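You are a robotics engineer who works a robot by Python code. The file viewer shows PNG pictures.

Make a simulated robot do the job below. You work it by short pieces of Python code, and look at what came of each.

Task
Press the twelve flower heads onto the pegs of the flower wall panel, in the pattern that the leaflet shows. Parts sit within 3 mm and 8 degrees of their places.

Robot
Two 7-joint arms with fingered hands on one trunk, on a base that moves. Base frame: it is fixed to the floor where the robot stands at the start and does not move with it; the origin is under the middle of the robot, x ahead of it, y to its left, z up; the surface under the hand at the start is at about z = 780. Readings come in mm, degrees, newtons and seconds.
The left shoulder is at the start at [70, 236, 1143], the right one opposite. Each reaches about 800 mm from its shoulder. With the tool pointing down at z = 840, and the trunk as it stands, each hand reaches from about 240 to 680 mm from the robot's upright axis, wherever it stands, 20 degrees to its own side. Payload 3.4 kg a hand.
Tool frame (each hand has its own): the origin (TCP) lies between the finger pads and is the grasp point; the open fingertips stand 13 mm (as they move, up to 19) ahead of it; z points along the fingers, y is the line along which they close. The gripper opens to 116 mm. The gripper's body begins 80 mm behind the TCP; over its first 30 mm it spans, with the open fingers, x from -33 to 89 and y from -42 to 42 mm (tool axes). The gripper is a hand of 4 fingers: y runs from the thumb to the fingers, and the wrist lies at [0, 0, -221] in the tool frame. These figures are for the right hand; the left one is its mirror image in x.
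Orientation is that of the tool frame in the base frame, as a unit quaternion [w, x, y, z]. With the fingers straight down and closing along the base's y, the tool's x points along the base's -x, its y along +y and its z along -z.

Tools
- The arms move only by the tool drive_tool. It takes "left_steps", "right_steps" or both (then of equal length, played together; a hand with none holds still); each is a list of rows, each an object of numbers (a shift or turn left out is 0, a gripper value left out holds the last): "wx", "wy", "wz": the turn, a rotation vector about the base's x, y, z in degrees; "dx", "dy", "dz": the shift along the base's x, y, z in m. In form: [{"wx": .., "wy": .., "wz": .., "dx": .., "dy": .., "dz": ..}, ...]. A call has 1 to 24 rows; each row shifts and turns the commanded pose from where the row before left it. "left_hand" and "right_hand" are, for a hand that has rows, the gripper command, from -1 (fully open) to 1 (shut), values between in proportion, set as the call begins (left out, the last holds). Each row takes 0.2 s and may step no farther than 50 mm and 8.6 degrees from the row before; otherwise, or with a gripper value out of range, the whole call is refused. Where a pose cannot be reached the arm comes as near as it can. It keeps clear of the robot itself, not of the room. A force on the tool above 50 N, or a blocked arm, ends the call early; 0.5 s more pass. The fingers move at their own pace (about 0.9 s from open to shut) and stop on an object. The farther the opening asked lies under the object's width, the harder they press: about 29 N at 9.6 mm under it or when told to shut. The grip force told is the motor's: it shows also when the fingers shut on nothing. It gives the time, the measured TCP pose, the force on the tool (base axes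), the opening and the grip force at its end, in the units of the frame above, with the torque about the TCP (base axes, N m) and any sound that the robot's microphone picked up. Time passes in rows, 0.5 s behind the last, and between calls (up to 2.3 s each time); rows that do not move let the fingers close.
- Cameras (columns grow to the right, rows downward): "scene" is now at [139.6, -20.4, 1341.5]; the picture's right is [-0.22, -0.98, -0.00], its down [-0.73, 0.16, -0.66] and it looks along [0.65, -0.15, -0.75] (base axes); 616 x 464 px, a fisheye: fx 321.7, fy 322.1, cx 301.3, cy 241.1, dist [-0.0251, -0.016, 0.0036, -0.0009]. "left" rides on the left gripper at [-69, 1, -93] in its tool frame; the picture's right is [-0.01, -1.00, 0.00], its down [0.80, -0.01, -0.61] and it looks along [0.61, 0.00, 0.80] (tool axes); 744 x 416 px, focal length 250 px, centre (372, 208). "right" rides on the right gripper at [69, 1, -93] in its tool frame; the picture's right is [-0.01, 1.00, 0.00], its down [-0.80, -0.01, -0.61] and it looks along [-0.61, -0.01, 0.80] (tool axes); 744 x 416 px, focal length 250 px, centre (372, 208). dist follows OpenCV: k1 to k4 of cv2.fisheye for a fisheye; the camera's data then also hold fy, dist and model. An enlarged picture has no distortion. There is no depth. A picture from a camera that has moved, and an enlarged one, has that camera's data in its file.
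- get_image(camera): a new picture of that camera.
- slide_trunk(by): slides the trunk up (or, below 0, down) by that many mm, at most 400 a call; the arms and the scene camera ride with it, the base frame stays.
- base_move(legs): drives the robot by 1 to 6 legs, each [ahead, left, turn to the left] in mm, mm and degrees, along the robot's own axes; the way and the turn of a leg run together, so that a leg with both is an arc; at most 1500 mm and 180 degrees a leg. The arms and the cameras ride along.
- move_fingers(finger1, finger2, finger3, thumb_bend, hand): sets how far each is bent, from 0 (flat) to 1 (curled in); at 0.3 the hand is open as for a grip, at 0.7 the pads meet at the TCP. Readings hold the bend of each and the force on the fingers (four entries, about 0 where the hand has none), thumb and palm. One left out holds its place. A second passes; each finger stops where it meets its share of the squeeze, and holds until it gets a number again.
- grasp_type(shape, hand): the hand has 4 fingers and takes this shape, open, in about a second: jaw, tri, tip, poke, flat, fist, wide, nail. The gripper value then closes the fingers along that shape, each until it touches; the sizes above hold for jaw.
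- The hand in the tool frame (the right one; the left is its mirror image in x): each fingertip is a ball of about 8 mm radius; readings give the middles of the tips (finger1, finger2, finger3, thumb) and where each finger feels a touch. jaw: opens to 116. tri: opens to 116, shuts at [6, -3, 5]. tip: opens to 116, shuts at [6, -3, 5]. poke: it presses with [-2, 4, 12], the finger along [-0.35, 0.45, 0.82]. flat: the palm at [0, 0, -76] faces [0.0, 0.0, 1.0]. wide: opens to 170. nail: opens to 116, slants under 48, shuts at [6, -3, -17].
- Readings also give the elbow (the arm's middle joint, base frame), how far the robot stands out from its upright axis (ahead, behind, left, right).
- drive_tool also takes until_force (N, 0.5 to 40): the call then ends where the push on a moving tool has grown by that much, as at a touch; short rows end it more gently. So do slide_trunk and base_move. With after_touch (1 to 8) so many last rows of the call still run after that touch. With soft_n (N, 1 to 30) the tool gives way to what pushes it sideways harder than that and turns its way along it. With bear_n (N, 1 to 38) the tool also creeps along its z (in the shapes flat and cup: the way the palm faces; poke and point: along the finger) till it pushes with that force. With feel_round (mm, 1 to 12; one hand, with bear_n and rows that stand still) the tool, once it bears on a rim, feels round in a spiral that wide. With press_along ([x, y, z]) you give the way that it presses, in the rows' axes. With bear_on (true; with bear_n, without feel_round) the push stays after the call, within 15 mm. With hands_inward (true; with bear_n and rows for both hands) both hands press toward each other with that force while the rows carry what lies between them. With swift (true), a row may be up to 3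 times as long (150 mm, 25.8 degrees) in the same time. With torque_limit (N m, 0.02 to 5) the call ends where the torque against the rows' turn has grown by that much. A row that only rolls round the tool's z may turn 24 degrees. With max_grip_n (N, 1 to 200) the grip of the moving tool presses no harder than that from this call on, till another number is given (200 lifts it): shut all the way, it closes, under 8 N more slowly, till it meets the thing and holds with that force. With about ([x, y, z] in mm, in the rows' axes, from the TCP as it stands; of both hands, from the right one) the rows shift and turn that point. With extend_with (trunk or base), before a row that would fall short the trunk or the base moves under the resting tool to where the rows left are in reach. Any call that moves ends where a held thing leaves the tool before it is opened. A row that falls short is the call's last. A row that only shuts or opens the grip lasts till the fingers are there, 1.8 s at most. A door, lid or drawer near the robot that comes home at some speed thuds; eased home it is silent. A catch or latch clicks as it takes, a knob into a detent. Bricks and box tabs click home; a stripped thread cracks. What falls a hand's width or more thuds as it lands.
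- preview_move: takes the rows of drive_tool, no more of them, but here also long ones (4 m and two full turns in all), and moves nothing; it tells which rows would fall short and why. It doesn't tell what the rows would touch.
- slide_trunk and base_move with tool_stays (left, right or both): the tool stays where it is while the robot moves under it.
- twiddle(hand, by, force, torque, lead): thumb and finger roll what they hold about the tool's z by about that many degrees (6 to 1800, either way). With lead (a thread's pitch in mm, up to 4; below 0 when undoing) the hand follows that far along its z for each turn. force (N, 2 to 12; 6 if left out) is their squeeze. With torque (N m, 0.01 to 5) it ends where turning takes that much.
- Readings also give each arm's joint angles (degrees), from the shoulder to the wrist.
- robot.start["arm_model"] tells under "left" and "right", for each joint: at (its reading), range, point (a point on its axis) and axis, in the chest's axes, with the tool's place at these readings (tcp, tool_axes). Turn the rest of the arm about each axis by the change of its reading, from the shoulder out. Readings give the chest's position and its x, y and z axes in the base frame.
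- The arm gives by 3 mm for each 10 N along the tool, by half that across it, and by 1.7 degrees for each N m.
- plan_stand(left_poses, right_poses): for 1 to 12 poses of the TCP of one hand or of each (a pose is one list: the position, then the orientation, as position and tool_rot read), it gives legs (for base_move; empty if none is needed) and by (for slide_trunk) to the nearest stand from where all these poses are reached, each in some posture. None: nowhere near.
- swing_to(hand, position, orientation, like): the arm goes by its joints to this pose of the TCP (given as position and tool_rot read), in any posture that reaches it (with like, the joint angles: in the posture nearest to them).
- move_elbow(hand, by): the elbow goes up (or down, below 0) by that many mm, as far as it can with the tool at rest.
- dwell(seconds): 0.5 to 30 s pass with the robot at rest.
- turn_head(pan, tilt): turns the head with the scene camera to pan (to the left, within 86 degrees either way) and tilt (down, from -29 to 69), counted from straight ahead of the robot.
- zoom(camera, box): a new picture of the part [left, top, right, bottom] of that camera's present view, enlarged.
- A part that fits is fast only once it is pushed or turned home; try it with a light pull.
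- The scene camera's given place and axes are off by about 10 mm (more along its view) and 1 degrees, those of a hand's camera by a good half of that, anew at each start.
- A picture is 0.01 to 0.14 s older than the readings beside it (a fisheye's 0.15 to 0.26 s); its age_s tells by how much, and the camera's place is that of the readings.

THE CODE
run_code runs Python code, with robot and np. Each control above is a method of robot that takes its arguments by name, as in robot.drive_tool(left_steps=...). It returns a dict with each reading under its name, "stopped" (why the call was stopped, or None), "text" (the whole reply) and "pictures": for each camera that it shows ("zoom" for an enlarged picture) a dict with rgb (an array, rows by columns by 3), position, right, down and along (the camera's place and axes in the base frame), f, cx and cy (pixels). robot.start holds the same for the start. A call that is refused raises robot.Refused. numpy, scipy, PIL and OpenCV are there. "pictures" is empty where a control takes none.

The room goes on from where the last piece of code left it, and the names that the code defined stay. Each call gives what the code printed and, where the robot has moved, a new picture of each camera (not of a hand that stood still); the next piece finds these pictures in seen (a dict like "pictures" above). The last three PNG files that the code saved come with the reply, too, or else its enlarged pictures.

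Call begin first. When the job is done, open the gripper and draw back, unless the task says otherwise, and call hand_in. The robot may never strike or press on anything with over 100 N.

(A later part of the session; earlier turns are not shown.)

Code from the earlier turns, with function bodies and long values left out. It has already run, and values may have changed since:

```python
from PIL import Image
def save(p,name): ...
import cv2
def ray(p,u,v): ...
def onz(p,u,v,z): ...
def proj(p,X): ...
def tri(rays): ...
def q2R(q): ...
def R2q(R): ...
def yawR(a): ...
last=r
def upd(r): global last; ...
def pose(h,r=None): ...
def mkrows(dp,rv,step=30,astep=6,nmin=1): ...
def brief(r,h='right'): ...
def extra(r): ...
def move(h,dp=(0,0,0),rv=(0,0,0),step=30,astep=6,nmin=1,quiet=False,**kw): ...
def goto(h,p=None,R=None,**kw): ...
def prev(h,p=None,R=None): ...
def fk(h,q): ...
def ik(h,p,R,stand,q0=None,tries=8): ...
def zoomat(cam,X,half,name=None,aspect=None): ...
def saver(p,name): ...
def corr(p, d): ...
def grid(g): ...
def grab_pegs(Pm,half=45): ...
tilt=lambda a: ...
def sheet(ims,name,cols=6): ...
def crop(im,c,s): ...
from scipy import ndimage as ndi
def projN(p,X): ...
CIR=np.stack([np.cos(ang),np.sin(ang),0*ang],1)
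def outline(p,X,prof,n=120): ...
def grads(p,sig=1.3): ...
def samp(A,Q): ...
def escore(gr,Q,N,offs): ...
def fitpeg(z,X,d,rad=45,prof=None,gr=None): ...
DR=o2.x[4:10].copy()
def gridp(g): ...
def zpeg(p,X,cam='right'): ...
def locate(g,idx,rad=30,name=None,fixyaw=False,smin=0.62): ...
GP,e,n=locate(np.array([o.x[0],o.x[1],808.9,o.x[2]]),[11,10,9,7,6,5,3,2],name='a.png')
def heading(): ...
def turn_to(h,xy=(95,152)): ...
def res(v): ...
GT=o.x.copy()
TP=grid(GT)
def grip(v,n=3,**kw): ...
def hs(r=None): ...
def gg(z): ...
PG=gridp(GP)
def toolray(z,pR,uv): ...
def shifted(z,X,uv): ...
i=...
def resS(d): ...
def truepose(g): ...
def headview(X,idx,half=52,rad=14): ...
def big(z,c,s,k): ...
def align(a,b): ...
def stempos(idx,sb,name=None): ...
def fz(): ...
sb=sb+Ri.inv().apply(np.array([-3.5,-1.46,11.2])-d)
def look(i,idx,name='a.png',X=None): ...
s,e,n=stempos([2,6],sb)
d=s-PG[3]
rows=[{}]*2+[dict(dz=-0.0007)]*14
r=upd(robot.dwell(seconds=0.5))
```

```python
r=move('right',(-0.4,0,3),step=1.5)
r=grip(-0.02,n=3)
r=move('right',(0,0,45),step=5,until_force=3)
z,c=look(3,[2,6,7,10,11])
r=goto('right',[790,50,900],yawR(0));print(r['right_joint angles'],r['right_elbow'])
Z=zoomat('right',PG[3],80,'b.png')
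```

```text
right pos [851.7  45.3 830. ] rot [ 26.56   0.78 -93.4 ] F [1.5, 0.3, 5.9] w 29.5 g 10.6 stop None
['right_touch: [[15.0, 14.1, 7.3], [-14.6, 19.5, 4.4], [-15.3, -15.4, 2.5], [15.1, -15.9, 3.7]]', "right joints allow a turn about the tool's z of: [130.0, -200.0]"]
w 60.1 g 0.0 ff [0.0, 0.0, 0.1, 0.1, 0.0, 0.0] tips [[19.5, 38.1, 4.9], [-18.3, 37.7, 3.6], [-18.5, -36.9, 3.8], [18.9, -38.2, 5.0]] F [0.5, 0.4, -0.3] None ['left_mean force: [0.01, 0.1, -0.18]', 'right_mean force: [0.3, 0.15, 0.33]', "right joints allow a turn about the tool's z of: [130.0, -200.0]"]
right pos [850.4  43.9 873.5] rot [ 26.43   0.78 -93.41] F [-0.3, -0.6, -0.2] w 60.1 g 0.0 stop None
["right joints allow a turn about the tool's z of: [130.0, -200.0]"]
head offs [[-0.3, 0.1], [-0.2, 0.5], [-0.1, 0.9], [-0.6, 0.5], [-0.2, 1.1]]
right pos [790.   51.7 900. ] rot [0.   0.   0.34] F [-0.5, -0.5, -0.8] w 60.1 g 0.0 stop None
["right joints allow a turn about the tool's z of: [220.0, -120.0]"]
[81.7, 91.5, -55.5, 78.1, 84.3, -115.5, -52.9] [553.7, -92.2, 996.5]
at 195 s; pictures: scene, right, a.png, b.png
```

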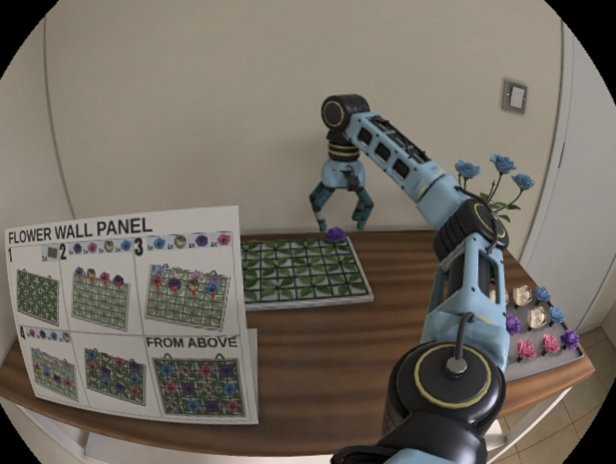

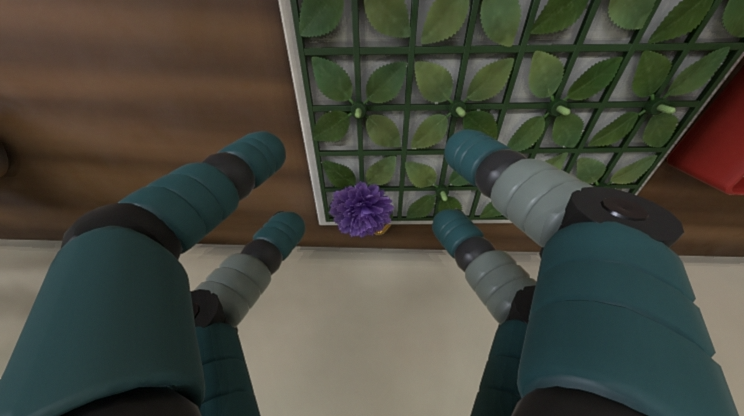

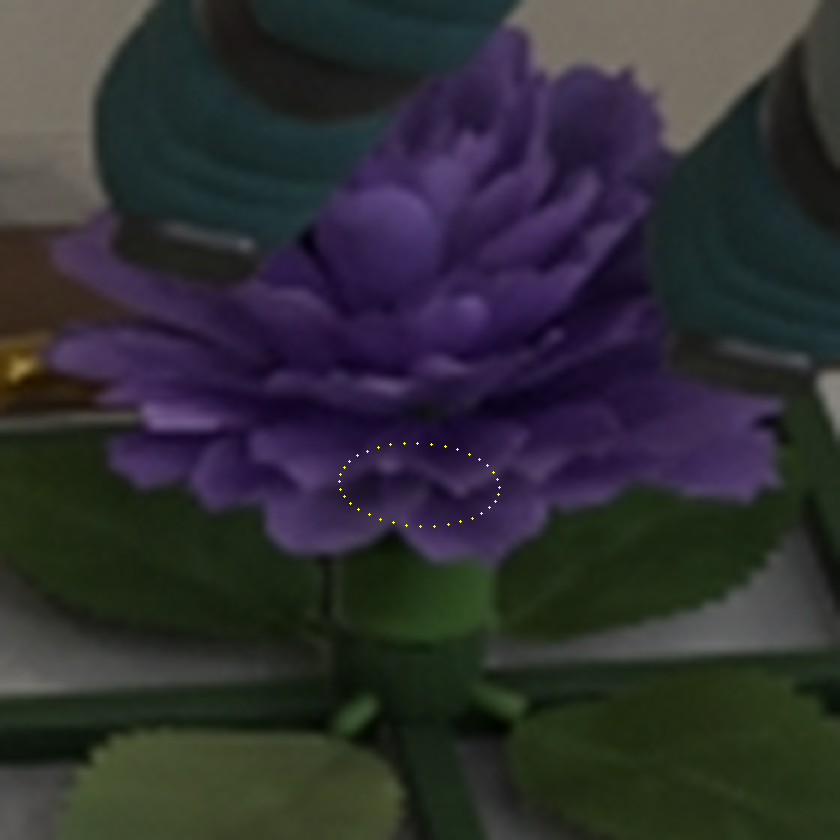

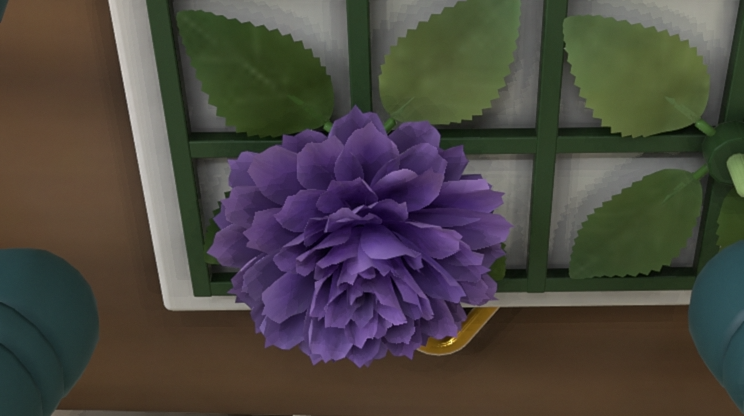

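```python
def chestz(): return last['chest position'][2]
def quiet_extra(r): return [l for l in extra(r) if not any(s in l for s in('touch:','joints allow','mean force'))]
def move(h,dp=(0,0,0),rv=(0,0,0),step=30,astep=6,nmin=1,quiet=False,**kw):
    rows=mkrows(np.array(dp,float),np.array(rv,float),step,astep,nmin)
    while rows:
        r=upd(robot.drive_tool(**{h+'_steps':rows[:24]},**kw)); rows=rows[24:]
        e=quiet_extra(r)
        if e: print(e)
        if r['stopped']: break
    if not quiet or r['stopped']: brief(r,h)
    return r
def must(r):
    if r['stopped']: raise RuntimeError(r['stopped'])
    return r
def to_tray():
    p,R=pose('right')
    if p[2]<890: must(goto('right',[p[0],p[1],895],quiet=True,step=15))
    if p[1]>120: must(goto('right',[max(p[0],760),90,900],quiet=True,step=25))
    must(goto('right',[720,50,900],yawR(0),quiet=True))
    if abs(chestz()-1143)>15: must(upd(robot.slide_trunk(by=float(1143-chestz()))))
    a=np.radians(heading()-66)
    must(goto('right',[95+525*np.cos(a),152+525*np.sin(a),970],yawR(heading()-40),quiet=True))
    must(turn_to(3));upd(robot.turn_head(pan=-42,tilt=45))
    print(last['right_joint angles'],last['right_elbow'])
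def fitpost(i,name=None,rad=45):
    p=robot.get_image(camera='right')['pictures']['right'];X=TP[i].copy();X[2]=785
    z=zpeg(p,X);c=corr(z,DR);Q,N=outline(c,X,[(5.85,0),(5.85,-0.01)])
    I=np.log(np.asarray(z['rgb']).astype(np.float32).mean(-1)+15)
    gx=ndi.gaussian_filter(I,1.2,order=(0,1));gy=ndi.gaussian_filter(I,1.2,order=(1,0))
    def sc(offs):
        QQ=Q[None]+offs[:,None]-0.5
        return np.tanh(-(samp(gx,QQ)*N[None,:,0]+samp(gy,QQ)*N[None,:,1])/0.04).mean(1)
    a=np.arange(-rad,rad+.1,1.);offs=np.stack(np.meshgrid(a,a),-1).reshape(-1,2);s=sc(offs);o=offs[s.argmax()]
    if name:
        im=np.asarray(z['rgb']).astype(np.uint8).copy()
        for q in (Q+o)[::3]: cv2.circle(im,(int(q[0]),int(q[1])),1,(255,0,0),-1)
        Image.fromarray(crop(im,Q.mean(0)+o,110)).save(name)
    return onz(c,*(projN(c,X)+o),785)-X,s.max()
to_tray()
r=grip(0.1,n=2)
r=goto('right',[TP[4][0],TP[4][1],875],yawR(GT[3]))
print(fitpost(0,'a.png'))
```

```text
base [97.5, 150.2, 2.4] None []
[79.7, 132.7, -74.7, 132.6, 100.5, -91.0, -49.2] [21.6, -306.7, 1182.0]
w 51.7 g 0.0 ff [0.0, 0.0, 0.1, 0.0, 0.0, 0.0] tips [[18.7, 33.9, 4.7], [-19.0, 33.0, 5.2], [-18.4, -33.2, 4.1], [19.6, -33.9, 2.9]] F [-0.3, -0.2, -0.4] None ['left_mean force: [0.06, 0.0, -0.05]', 'right_mean force: [0.06, -0.1, -0.04]', "right joints allow a turn about the tool's z of: [230.0, -120.0]"]
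right pos [ 525.9 -172.   875.2] rot [-0.34  0.11 -5.84] F [0.0, -0.2, 0.2] w 52.1 g 0.0 stop None
(array([ 0.07, -2.46,  0.  ]), np.float64(0.8145400455008336))
at 208 s; pictures: scene, right, left, a.png
```

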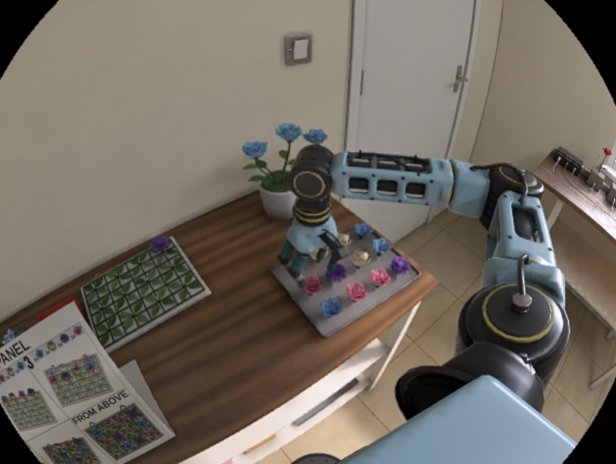

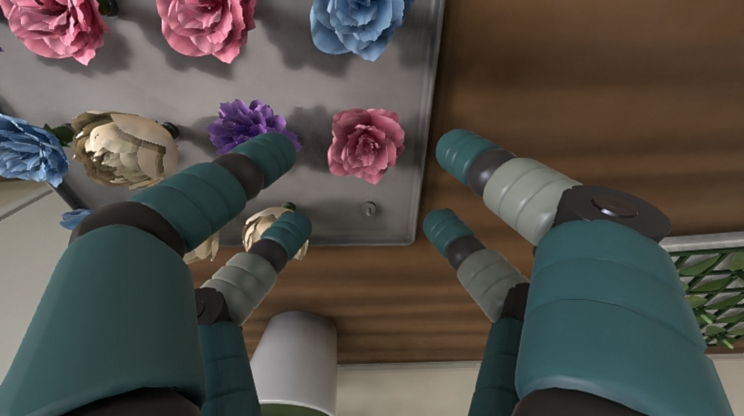

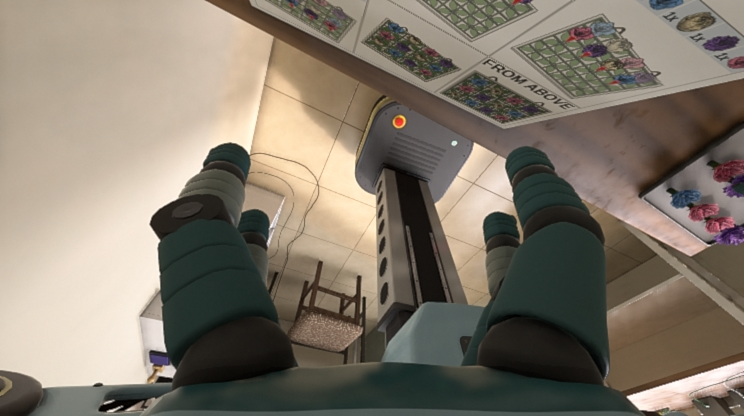

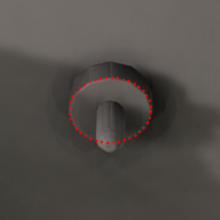

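```python
def pick(i,off,z,f=2.5,yaw=None):
    R=yawR(GT[3] if yaw is None else yaw);t=TP[i][:2]+np.array(off)[:2]
    must(goto('right',[t[0],t[1],850],R,step=15,quiet=True))
    r=must(goto('right',[t[0],t[1],z],R,step=5,until_force=3));print('ff',r['right_finger forces'])
    global Pz0,Pz1,Pgrip
    Pz0=fz()
    r=upd(robot.drive_tool(right_steps=[{}],right_hand=0.85,max_grip_n=f));hs();print(r['right_force'],quiet_extra(r))
    if r['right_grip_force']<0.6*f: r=upd(robot.drive_tool(right_steps=[{}]*4));hs()
    Pgrip=pose('right');Pz1=fz()
def lift():
    global Pz2
    r=move('right',(0,0,14),step=3.5,quiet=True);r=move('right',(0,0,56),step=14);hs()
    Pz2=fz();sheet([gg(z) for z in (Pz0,Pz1,Pz2)],'a.png',3)
pick(4,(0,-1.8),818)
sheet([gg(z) for z in (Pz0,Pz1)],'a.png',2)
Z=zoomat('scene',[TP[4][0],TP[4][1],820],40,'b.png')
```

```text
right pos [ 526.9 -173.9  818.8] rot [ 0.11  0.11 -5.62] F [0.3, -0.1, -1.0] w 52.1 g 0.1 stop None
ff [0.1, 0.0, 0.0, 0.0, 0.0, 0.1]
w 29.4 g 2.6 ff [1.5, 1.9, 3.4, 0.1, 0.9, 0.1] tips [[18.4, 23.3, 4.9], [-18.4, 24.5, 4.4], [-18.6, -25.9, 4.2], [19.0, -20.4, 5.5]] touch [[16.7, 18.1, 1.5], [-16.0, 18.6, 4.7], [-17.0, -20.1, 5.1], [13.4, -17.8, 1.6]]
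[0.7, 0.3, -0.4] []
at 212 s; pictures: scene, right, a.png, b.png
```

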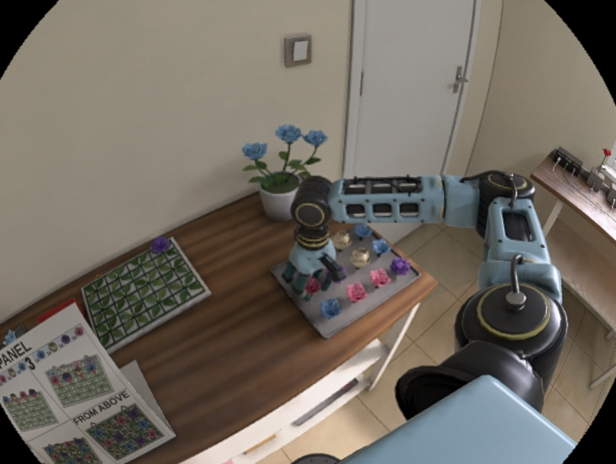

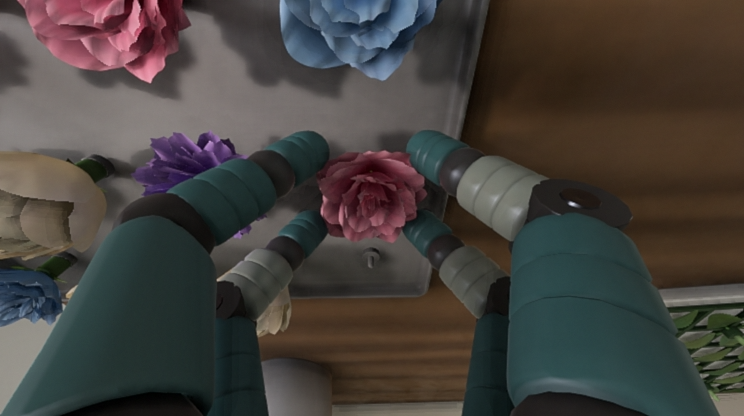

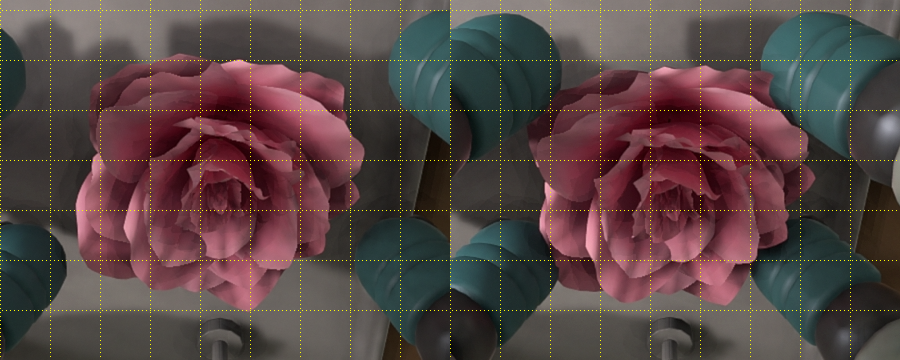

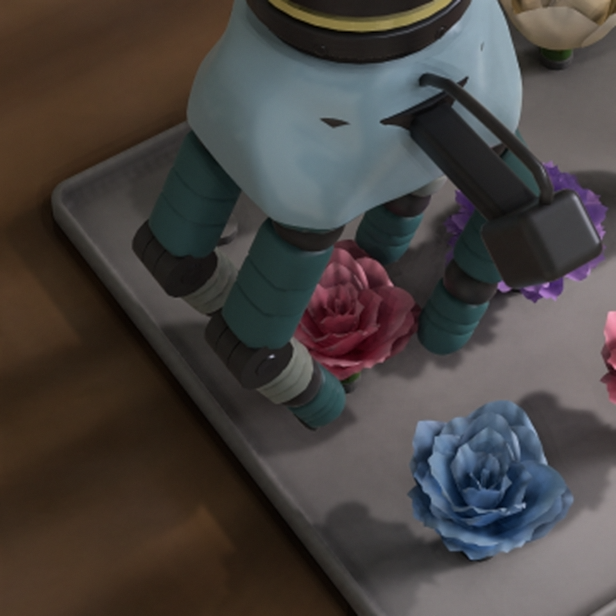

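```python
lift()
print(fitpost(4,'b.png'),Pgrip[0])
```

```text
right pos [ 524.6 -174.6  890.1] rot [ 0.11  0.11 -5.62] F [0.0, 0.0, -0.6] w 30.3 g 2.2 stop None
w 30.3 g 2.2 ff [1.3, 1.7, 3.0, 0.0, 0.4, 0.0] tips [[19.2, 22.8, 4.5], [-18.4, 24.5, 4.4], [-19.3, -25.9, 4.4], [19.0, -20.4, 5.5]] touch [[15.8, 19.3, 0.3], [-15.3, 17.5, 5.5], [-16.6, -20.1, 3.9], [12.9, -18.1, -0.1]]
(array([-0.51, -1.18,  0.  ]), np.float64(0.9747194699016416)) [ 527.  -174.   818.7]
at 215 s; pictures: scene, right, a.png, b.png
```

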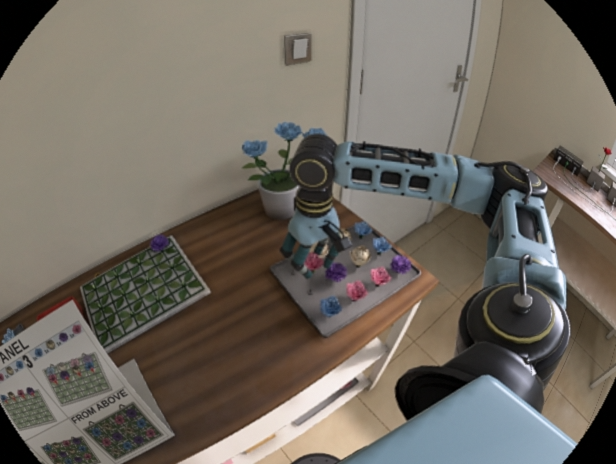

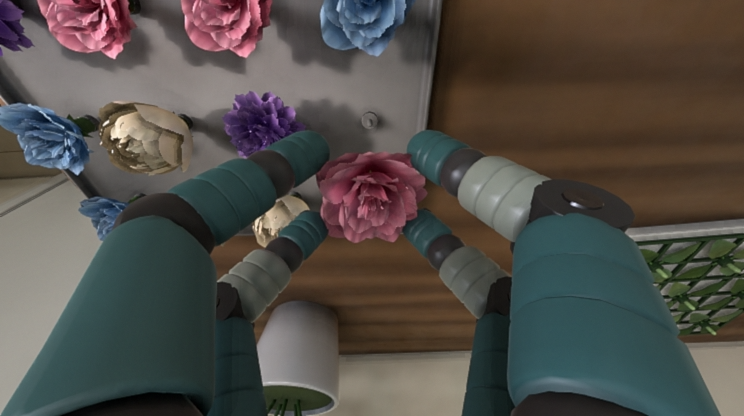

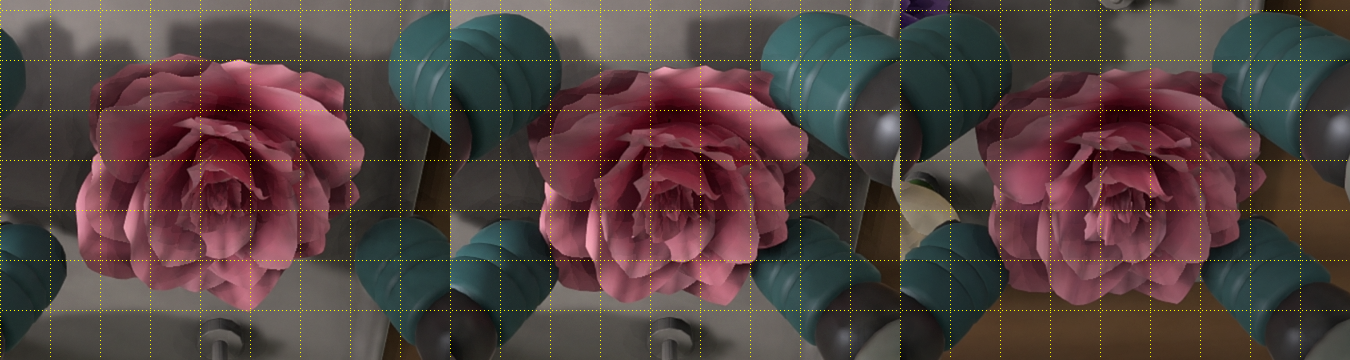

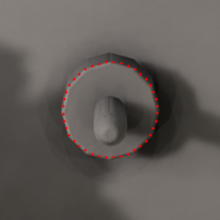

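```python
def to_panel(h=52,cz=990,pan=-58):
    p,R=pose('right')
    a=np.radians(heading()-61)
    must(goto('right',[95+525*np.cos(a),152+525*np.sin(a),925],yawR(heading()-35),quiet=True,step=35))
    must(turn_to(h))
    must(goto('right',[740,70,900],yawR(0),quiet=True,step=35))
    if abs(chestz()-cz)>15: must(upd(robot.slide_trunk(by=float(cz-chestz()),tool_stays='right')))
    upd(robot.turn_head(pan=pan,tilt=33));hs();print(last['right_joint angles'],last['right_elbow'],last['clock'])
def fitstem(z,X,hgt=4.0,rad=14):
    I=np.log(np.asarray(z['rgb']).astype(np.float32)+10)
    F=np.stack([I[...,1],2*(I[...,1]-I[...,0]),2*(I[...,1]-I[...,2])],-1)
    gx=ndi.gaussian_filter(F,(0.9,0.9,0),order=(0,1,0));gy=ndi.gaussian_filter(F,(0.9,0.9,0),order=(1,0,0))
    Q,N=outline(z,X,[(5.1,0),(5.35,0.4),(5.35,20)],n=240);keep=Q[:,1]>projN(z,np.array(X)+[0,0,hgt])[1];Q=Q[keep];N=N[keep]
    def sc(offs):
        QQ=Q[None]+offs[:,None]-0.5
        d=samp(gx,QQ)*N[None,:,0,None]+samp(gy,QQ)*N[None,:,1,None]
        return np.tanh(np.linalg.norm(d,axis=-1)/0.15).mean(1)
    a=np.arange(-rad,rad+.1,.33);offs=np.stack(np.meshgrid(a,a),-1).reshape(-1,2);s=sc(offs);o=offs[s.argmax()]
    return projN(z,X)+o,s.max(),Q+o
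def vis_pegs(i): return [j for j in range(12) if j not in DONE and j%4>0 and j!=i]
def see(i,Xm,name='a.png',hgt=4.0,rad=12):
    # Xm: expected mouth (panel frame). returns lateral (right +) and picture-up error of the true mouth against Xm, mm
    z=headview(PG[i]+[-25,0,0],vis_pegs(i)+[i],rad=25)
    uv,s,Q=fitstem(z,Xm,hgt,rad)
    c=np.round(projN(z,PG[i]+[0,0,8]));im=big(z,c,60,6)
    T=lambda q:(q-c+60)*6
    for q in T(Q)[::2]: cv2.circle(im,(int(q[0]),int(q[1])),1,(255,0,0),-1)
    for q in T(projN(z,PG[i]+5.35*CIR)): cv2.circle(im,(int(q[0]),int(q[1])),1,(255,255,0),-1)
    Image.fromarray(im).save(name)
    o_,d_=ray(z,*uv);v=np.r_[d_[:2]/np.linalg.norm(d_[:2]),0];rt=np.array([v[1],-v[0],0]);up=np.cross(rt,d_)
    e=o_+d_*((Xm-o_)@d_)-Xm
    print('stem score %.2f right %.2f up %.2f  el %.1f'%(s,e@rt,e@up,np.degrees(-np.arcsin(d_[2]))),'at the expected height:',onz(z,*uv,Xm[2])-PG[i],'z',round(Xm[2]-PG[i][2],2))
    return dict(z=z,uv=uv,o=o_,d=d_,e=e,rt=rt,up=up,v=v)
DONE=[3];OFF=np.array([-0.2,1.8,-0.3])
to_panel()
sb=np.array([1.75,0.4,33.7]);i=2
r=goto('right',PG[i]+OFF+[0,0,30]-yawR(0).apply(sb),yawR(0),quiet=True)
r=goto('right',PG[i]+OFF+[0,0,7]-yawR(0).apply(sb),yawR(0),step=8,until_force=3);hs()
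def mouth(): 
    p,R=pose('right');return p+R.apply(sb)-OFF
V=see(i,mouth());print(mouth()-PG[i])
Pz3=fz();sheet([gg(z) for z in (Pz2,Pz3)],'b.png',2)
```

```text
base [94.3, 152.1, 52.7] None ['right_touch: [[15.6, 19.3, -0.4], [-15.5, 18.2, 5.2], [-17.4, -20.1, 2.9], -]']
Traceback (most recent call last):
  File "code53", line 35, in <module>
    to_panel()
    ~~~~~~~~^^
  File "code53", line 7, in to_panel
    if abs(chestz()-cz)>15: must(upd(robot.slide_trunk(by=float(cz-chestz()),tool_stays='right')))
                            ~~~~^^^^^^^^^^^^^^^^^^^^^^^^^^^^^^^^^^^^^^^^^^^^^^^^^^^^^^^^^^^^^^^^^^
  File "code50", line 13, in must
    if r['stopped']: raise RuntimeError(r['stopped'])
                     ^^^^^^^^^^^^^^^^^^^^^^^^^^^^^^^^
RuntimeError: the held thing left the tool; the commanded pose is now the measured one
at 224 s; pictures: scene, right, left
```

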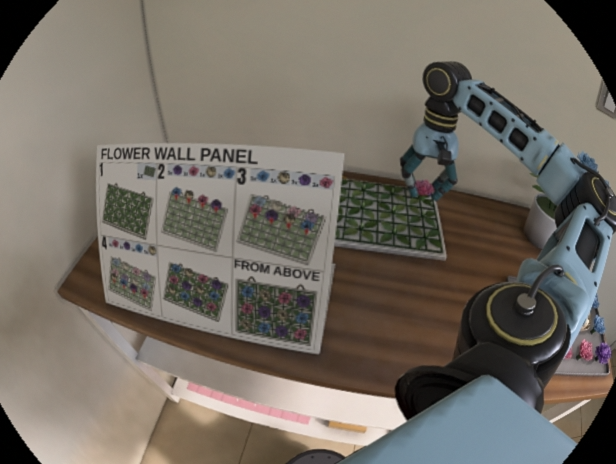

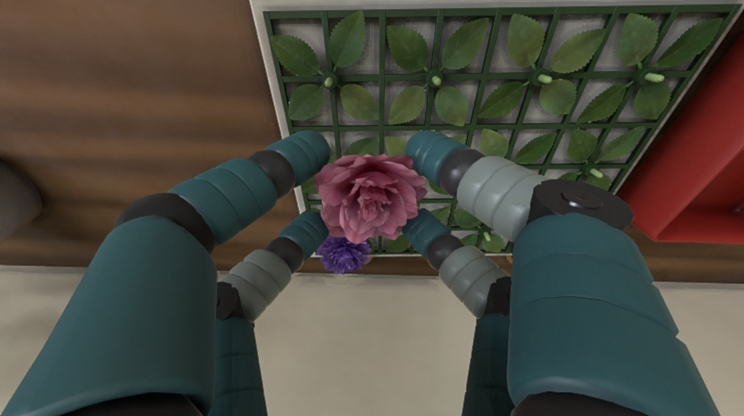

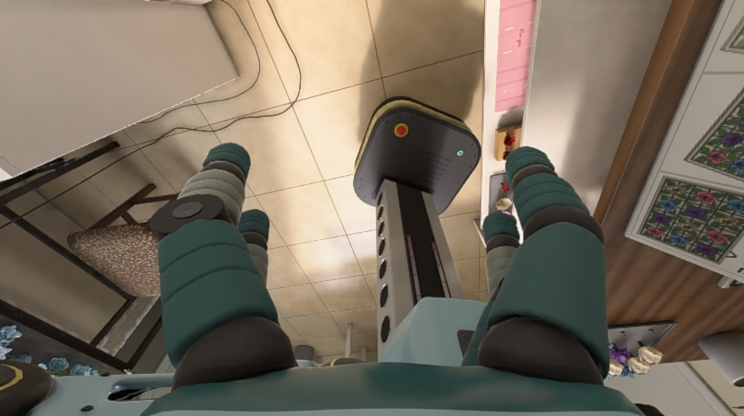

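```python
hs();brief(last);print(last['chest position'],last['right_joint angles'])
Pz3=fz();sheet([gg(z) for z in (Pz2,Pz3)],'b.png',2)
p,R=pose('right');Z=zoomat('scene',p+R.apply([0,0,15]),40,'a.png')
```

```text
w 29.8 g 2.4 ff [0.9, 1.4, 2.2, 0.1, 0.1, 0.1] tips [[19.2, 22.8, 4.5], [-19.8, 23.0, 4.1], [-18.7, -25.4, 3.9], [19.3, -20.5, 3.8]] touch [[15.1, 18.5, -0.4], [-15.0, 16.5, 4.7], [-16.3, -20.1, 3.3], None]
right pos [739.3  71.3 903. ] rot [-0.34  0.11  0.11] F [0.8, -0.3, -1.3] w 29.8 g 2.4 stop the held thing left the tool; the commanded pose is now the measured one
[95.4, 152.1, 1047.5] [72.0, 104.8, -62.3, 98.7, 95.9, -99.6, -42.0]
at 226 s; pictures: b.png, a.png
```

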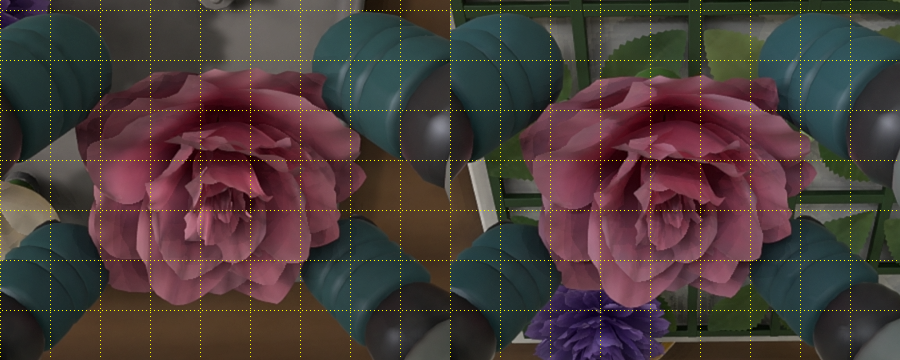

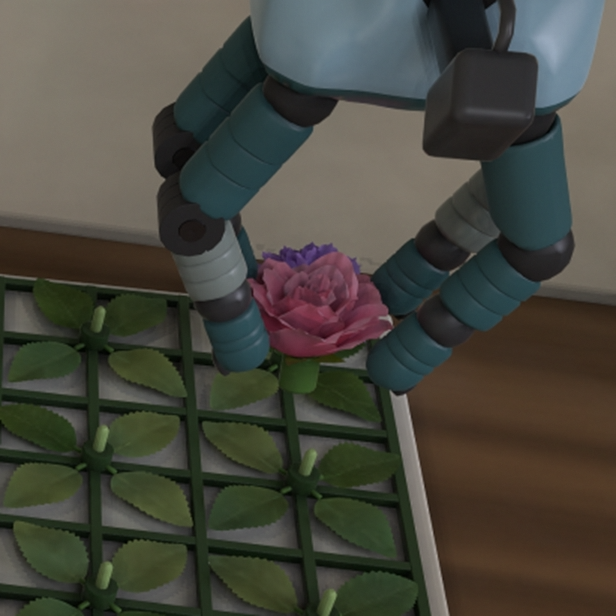

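```python
def mouth(): 
    p,R=pose('right');return p+R.apply(sb)-OFF
sb=np.array([3.5,0.4,32.6]);i=2
Ri=align(yawR(0).apply([0.063,0,1]),[0,0,-1])*yawR(0)
tgt=PG[i]+OFF-Ri.apply(sb);p,R=pose('right')
rows=mkrows(tgt+[0,0,30]-p,(Ri*R.inv()).as_rotvec(degrees=True),25)+mkrows(np.array([0,0,-24.]),np.zeros(3),8)
r=upd(robot.drive_tool(right_steps=rows));brief(r);hs();print(quiet_extra(r))
V=see(i,mouth(),rad=16);print(mouth()-PG[i])
Pz4=fz();sheet([gg(z) for z in (Pz3,Pz4)],'b.png',2)
```

```text
right pos [853.5 114.9 846. ] rot [ 0.23 -3.67  0.  ] F [1.7, 0.3, -0.1] w 29.8 g 2.8 stop None
w 29.8 g 2.8 ff [0.7, 1.4, 2.1, 0.1, 0.1, 0.0] tips [[19.2, 22.8, 4.5], [-19.8, 23.0, 4.1], [-18.7, -25.4, 3.9], [19.3, -20.5, 3.8]] touch [[15.0, 19.2, -2.0], [-15.7, 16.8, 4.7], [-16.1, -18.9, 3.1], None]
[]
head offs [[1.6, 1.1], [1.4, 1.4], [1.4, 1.8], [1.8, 2.2], [1.1, 1.6], [1.2, 2.0], [1.6, 2.4], [1.8, 1.8]]
stem score 0.82 right 0.93 up 2.50  el 34.5 at the expected height: [ 3.14 -1.74  4.29] z 4.29
[-1.08 -0.13  4.29]
at 231 s; pictures: scene, right, a.png, b.png
```

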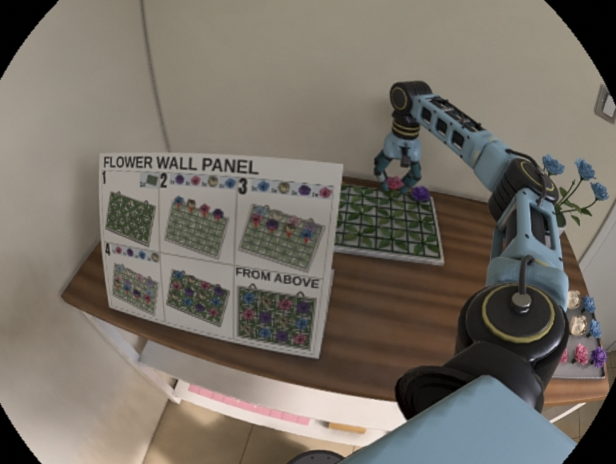

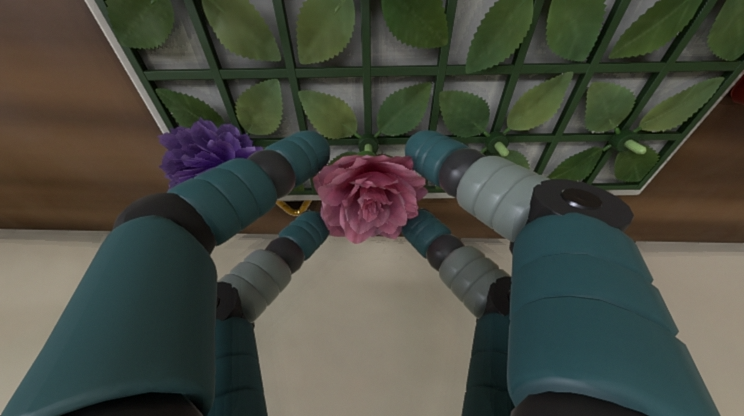

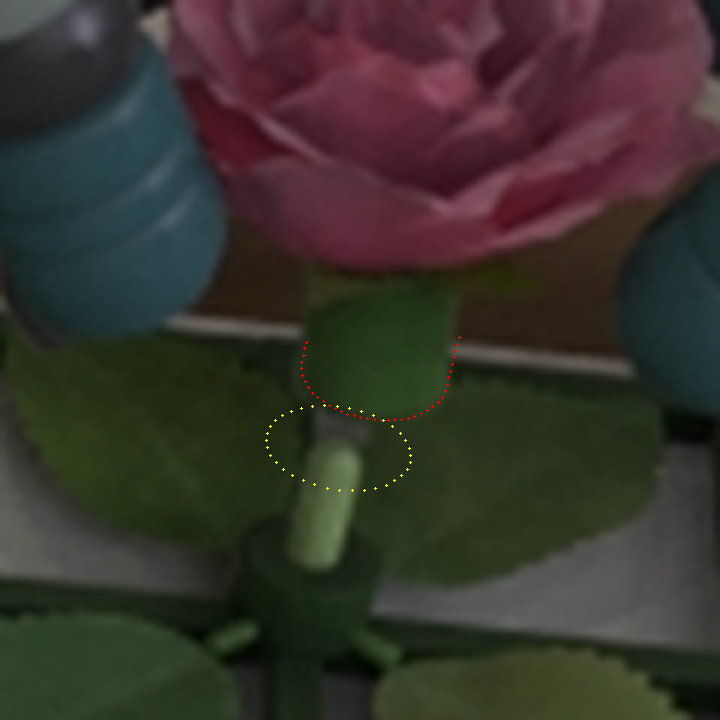

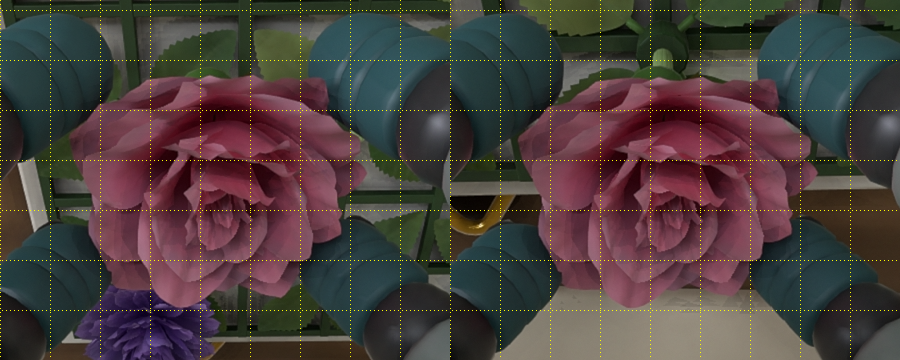

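```python
g,e,n=locate(GP,[1,0],rad=60,name='b.png',fixyaw=True);print(g-GP,e,n)
tp=truepose(g);m=tp[0]+tp[1].apply(sb);print('mouth by hand cam',m-PG[i])
for dz in (-1,0,1,2): print(dz,onz(V['z'],*V['uv'],m[2]+dz)-PG[i])
# heart of the rose before grip and now
for z,pR,uv in ((Pz0,Pgrip,(370,241)),(Pz4,pose('right'),(375,255))):
    o_,d_=toolray(corr(z,DR),pR,uv);print([ (o_+d_*(zt-o_[2])/d_[2]).round(1).tolist() for zt in (-2,0,2,4,6)])
Z=robot.zoom(camera='right',box=[310,125,434,195])['pictures']['zoom'];save(Z,'a.png')
```

```text
[-0.69  1.53 -0.44 -0.01] 0.006774857628699144 2
mouth by hand cam [-0.59  0.14  4.42]
-1 [ 4.38 -1.94  3.42]
0 [ 2.94 -1.71  4.42]
1 [ 1.51 -1.48  5.42]
2 [ 0.07 -1.26  6.42]
[[4.1, 1.4, -2.0], [2.7, 1.3, 0.0], [1.2, 1.3, 2.0], [-0.2, 1.3, 4.0], [-1.7, 1.3, 6.0]]
[[-0.1, 2.3, -2.0], [-1.6, 2.3, 0.0], [-3.1, 2.3, 2.0], [-4.6, 2.3, 4.0], [-6.1, 2.3, 6.0]]
at 234 s; pictures: b.png, a.png
```

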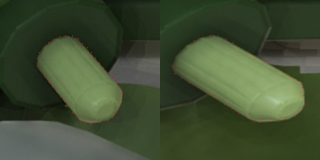

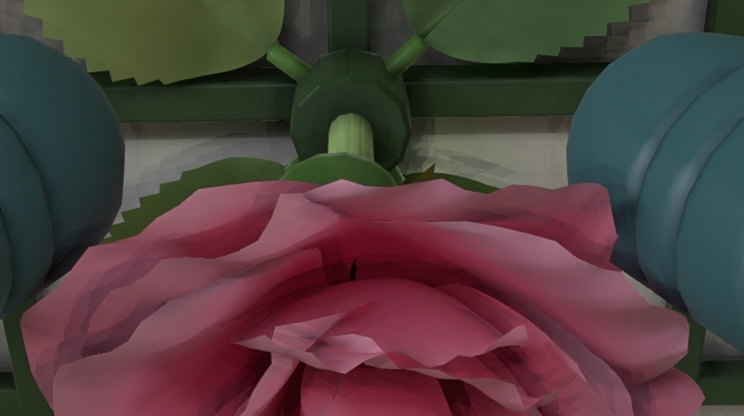

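```python
c=corr(Z,DR);c['position']=c['position']-(g-GP)[:3]
for dz in (0,1,2,3,4):
    X=onz(V['z'],*V['uv'],m[2]+dz);Q=np.vstack([projN(c,X+5.1*CIR),projN(c,X+5.35*CIR+[0,0,0.4])]);print(dz,X-PG[i],Q[:,1].min().round(1),projN(c,X)[0].round(1))
print(projN(c,PG[i]-[0,0,10]))
```

```text
0 [ 2.94 -1.71  4.42] 191.4 331.4
1 [ 1.51 -1.48  5.42] 181.8 333.4
2 [ 0.07 -1.26  6.42] 171.9 335.5
3 [-1.37 -1.03  7.42] 161.8 337.6
4 [-2.8  -0.8   8.42] 151.3 339.9
[350.97 132.7 ]
at 234 s; pictures: none, as the robot has not moved
```

```python
X=onz(V['z'],*V['uv'],m[2]+3.9);sb=tp[1].inv().apply(X-tp[0]);print(sb)
OFF=np.array([-0.5,1.6,-0.4])
Ri=align(yawR(0).apply([0.22,-0.08,0.97]),[0,0,-1])*yawR(0)
p,R=pose('right');dp=(PG[i]+[0,0,2.5]-Ri.apply(sb))-tp[0]
r=move('right',dp,(Ri*R.inv()).as_rotvec(degrees=True),nmin=4);hs()
g,e,n=locate(GP,[1,0],rad=60,fixyaw=True);print(g-GP,e,n)
tp=truepose(g);m=tp[0]+tp[1].apply(sb);print('mouth by hand cam',m-PG[i])
V=see(i,m,rad=14)
Z=robot.zoom(camera='right',box=[310,125,434,195])['pictures']['zoom'];save(Z,'b.png')
```

```text
[ 5.32 -0.55 28.57]
right pos [851.8 113.6 842.2] rot [  4.59 -12.86  -0.11] F [0.6, 0.6, 0.1] w 29.7 g 2.4 stop None
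w 29.7 g 2.4 ff [0.6, 1.2, 2.0, 0.0, 0.0, 0.0] tips [[18.6, 22.2, 4.1], [-19.8, 23.0, 4.1], [-18.7, -25.4, 3.9], [19.3, -20.5, 3.8]] touch [[15.2, 19.7, -1.7], [-15.2, 17.1, 4.1], [-15.9, -18.9, 3.7], None]
[0.02 2.24 0.24 0.01] 0.012045886841565436 2
mouth by hand cam [-0.42 -0.63  3.72]
head offs [[1.4, 1.1], [1.1, 1.4], [1.1, 1.8], [1.6, 2.2], [0.9, 1.6], [1.1, 2.0], [1.1, 2.4]]
stem score 0.73 right -1.31 up -0.94  el 34.8 at the expected height: [-1.85  0.92  3.72] z 3.72
at 239 s; pictures: scene, right, a.png, b.png
```

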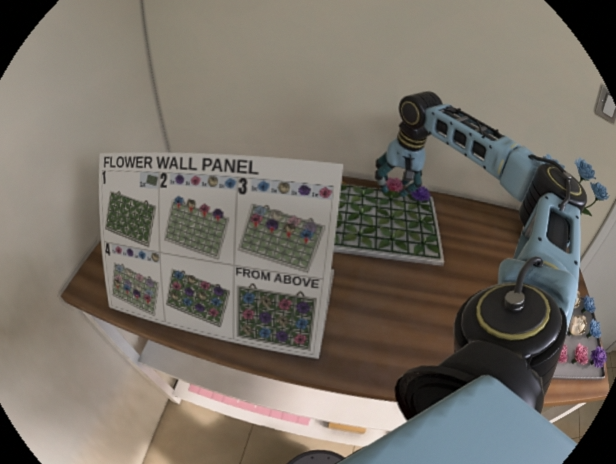

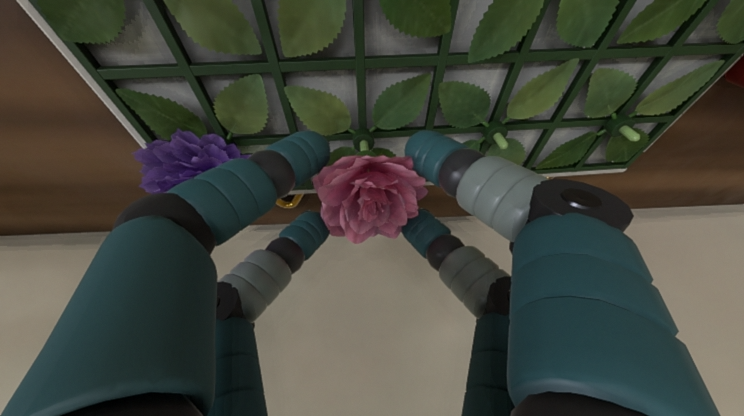

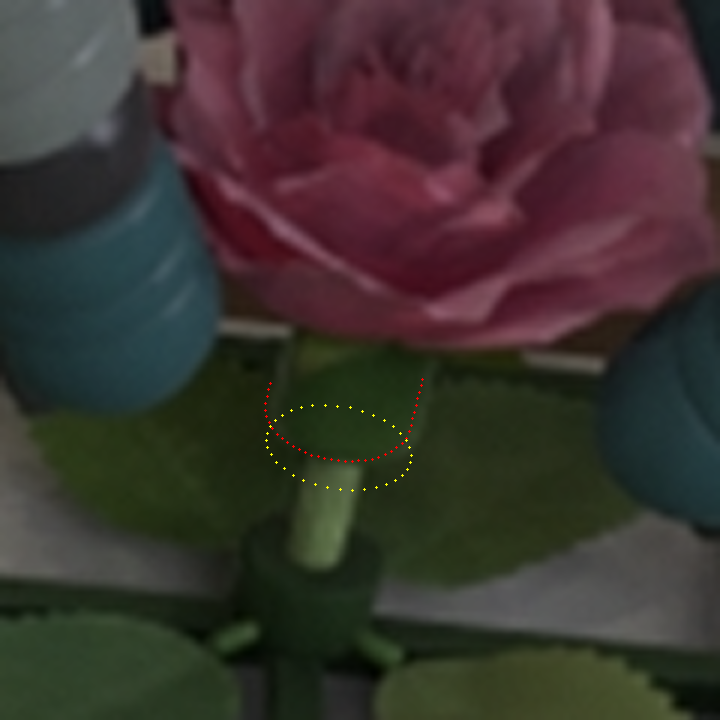

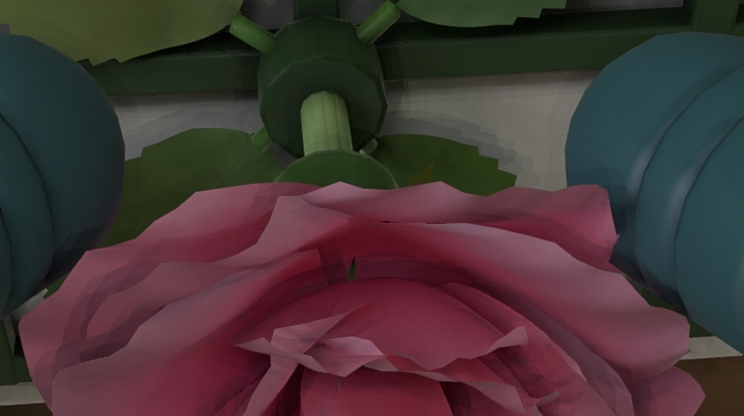

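```python
def down(dxy=(0,0),dz=8,f=3,step=0.9):
    n=int(np.ceil(dz/step));rows=[dict(dx=dxy[0]/1000,dy=dxy[1]/1000)]+[dict(dz=-dz/n/1000)]*n
    r=upd(robot.drive_tool(right_steps=rows,until_force=f));brief(r);print(quiet_extra(r));hs();return r
r=down((0.8,0),8.5)
g,e,n=locate(GP,[1,0],rad=60,fixyaw=True);print(g-GP,e,n)
tp=truepose(g);m=tp[0]+tp[1].apply(sb);print('mouth by hand cam',m-PG[i])
V=see(i,m,rad=10)
Z=robot.zoom(camera='right',box=[310,125,434,195])['pictures']['zoom'];save(Z,'b.png')
```

```text
right pos [852.8 113.2 833.2] rot [  4.59 -12.75  -0.11] F [-0.8, -0.1, 0.1] w 12.5 g 0.1 stop None
[]
w 12.5 g 0.1 ff [0.0, 0.0, 0.0, 0.1, 0.0, 0.0] tips [[19.2, 11.1, 4.5], [-19.5, 11.8, 4.3], [-18.9, -10.8, 4.7], [19.2, -13.4, 4.1]] touch None
[ 0.06  1.09 -0.63 -0.03] 0.0405357577511073 2
mouth by hand cam [ 0.49  0.13 -4.42]
head offs [[1.4, 1.1], [1.1, 1.4], [1.1, 1.8], [1.6, 2.4], [0.9, 1.6], [1.1, 2.0], [1.2, 2.4]]
stem score 0.70 right -2.98 up -3.88  el 35.4 at the expected height: [-5.68  4.09 -4.42] z -4.42
at 244 s; pictures: scene, right, a.png, b.png
```

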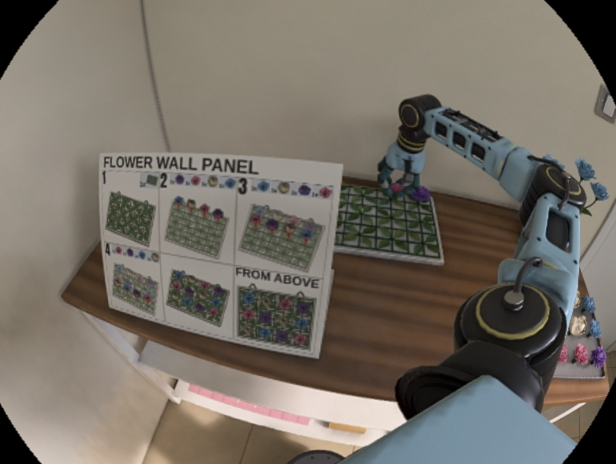

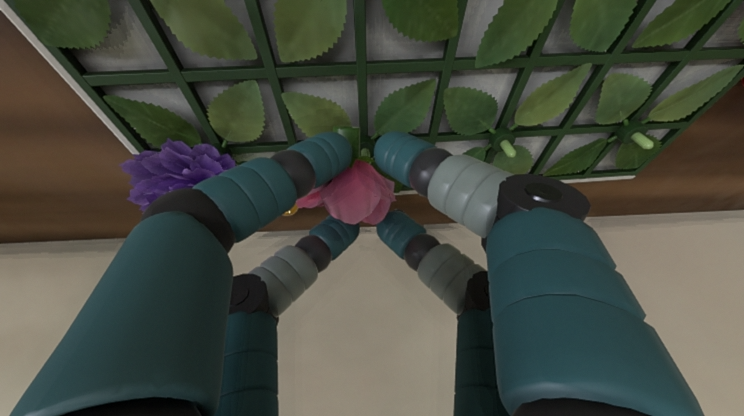

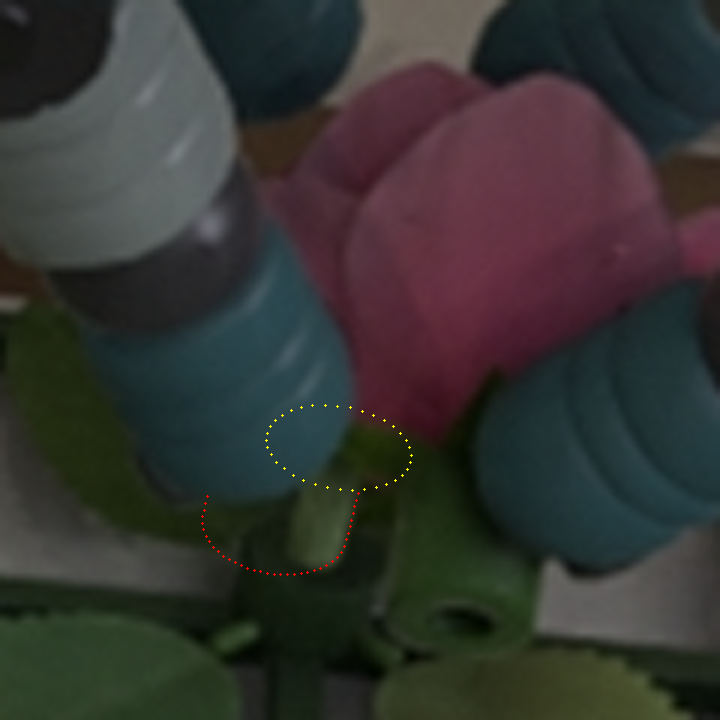

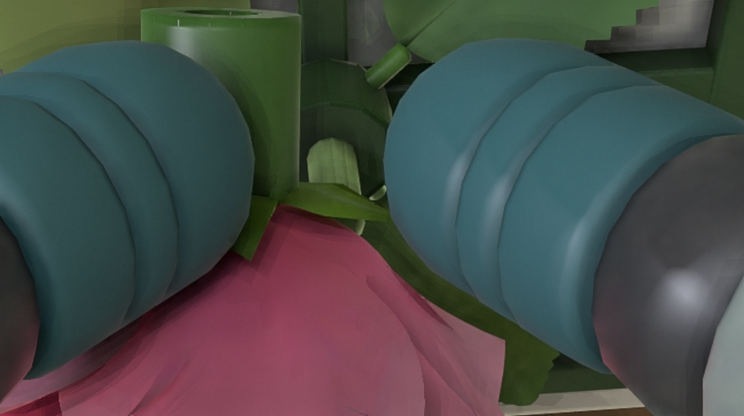

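```python
r=move('right',(-3,0,18),step=3,until_force=2)
r=move('right',(-5,0,35),step=8,until_force=2)
r=grip(-0.3,n=2)
r=goto('right',[800,108,870],yawR(0))
g,e,n=locate(GP,[6,5,7],rad=60,fixyaw=False);print(g-GP,e,n)
def handview(X,half,g,name=None):
    p=robot.get_image(camera='right')['pictures']['right'];d=(g-GP)[:3]
    c=projN(corr(p,DR),np.array(X)+d);hv=half*416/744
    x0=float(np.clip(c[0]-half,0,744-2*half));y0=float(np.clip(c[1]-hv,0,416-2*hv))
    z=corr(robot.zoom(camera='right',box=[x0,y0,x0+2*half,y0+2*hv])['pictures']['zoom'],DR);z['position']=z['position']-d
    if name:save(z,name)
    return z
H1=handview([850,106,812],95,g,'a.png')
r=upd(robot.turn_head(pan=-58,tilt=34))
S1=headview([830,106,810],[1,5,6,7,10,11],rad=25);c=np.round(projN(S1,[850,106,812]));Image.fromarray(big(S1,c,90,5)).save('b.png');print(c)
```

```text
right pos [850.6 113.4 851.4] rot [  4.48 -12.86  -0.11] F [-0.8, -0.7, -0.9] w 7.7 g 0.0 stop None
right pos [846.7 112.9 886.2] rot [  4.48 -12.86  -0.11] F [0.3, 0.5, -0.3] w 7.7 g 0.0 stop None
w 75.4 g 0.1 ff [0.0, 0.0, 0.0, 0.0, 0.0, 0.0] tips [[18.7, 45.4, 5.2], [-19.3, 45.7, 4.5], [-19.1, -44.8, 5.6], [19.0, -45.1, 5.0]] F [-0.5, 0.1, 0.2] None ['left_mean force: [0.15, -0.16, -0.08]', 'right_mean force: [-0.08, -0.14, -0.14]', "right joints allow a turn about the tool's z of: [220.0, -120.0]"]
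right pos [799.8 109.  870. ] rot [ 0.   -0.57 -0.11] F [-1.2, -0.1, 0.4] w 75.7 g 0.0 stop None
[-0.32  1.35 -0.38  0.1 ] 0.02988829264409921 3
head offs [[2.6, -1.4], [2.2, -1.0], [2.2, -0.8], [2.6, -0.1], [2.0, -0.4], [2.4, 0.1]]
[325. 274.]
at 251 s; pictures: scene, right, a.png, b.png
```

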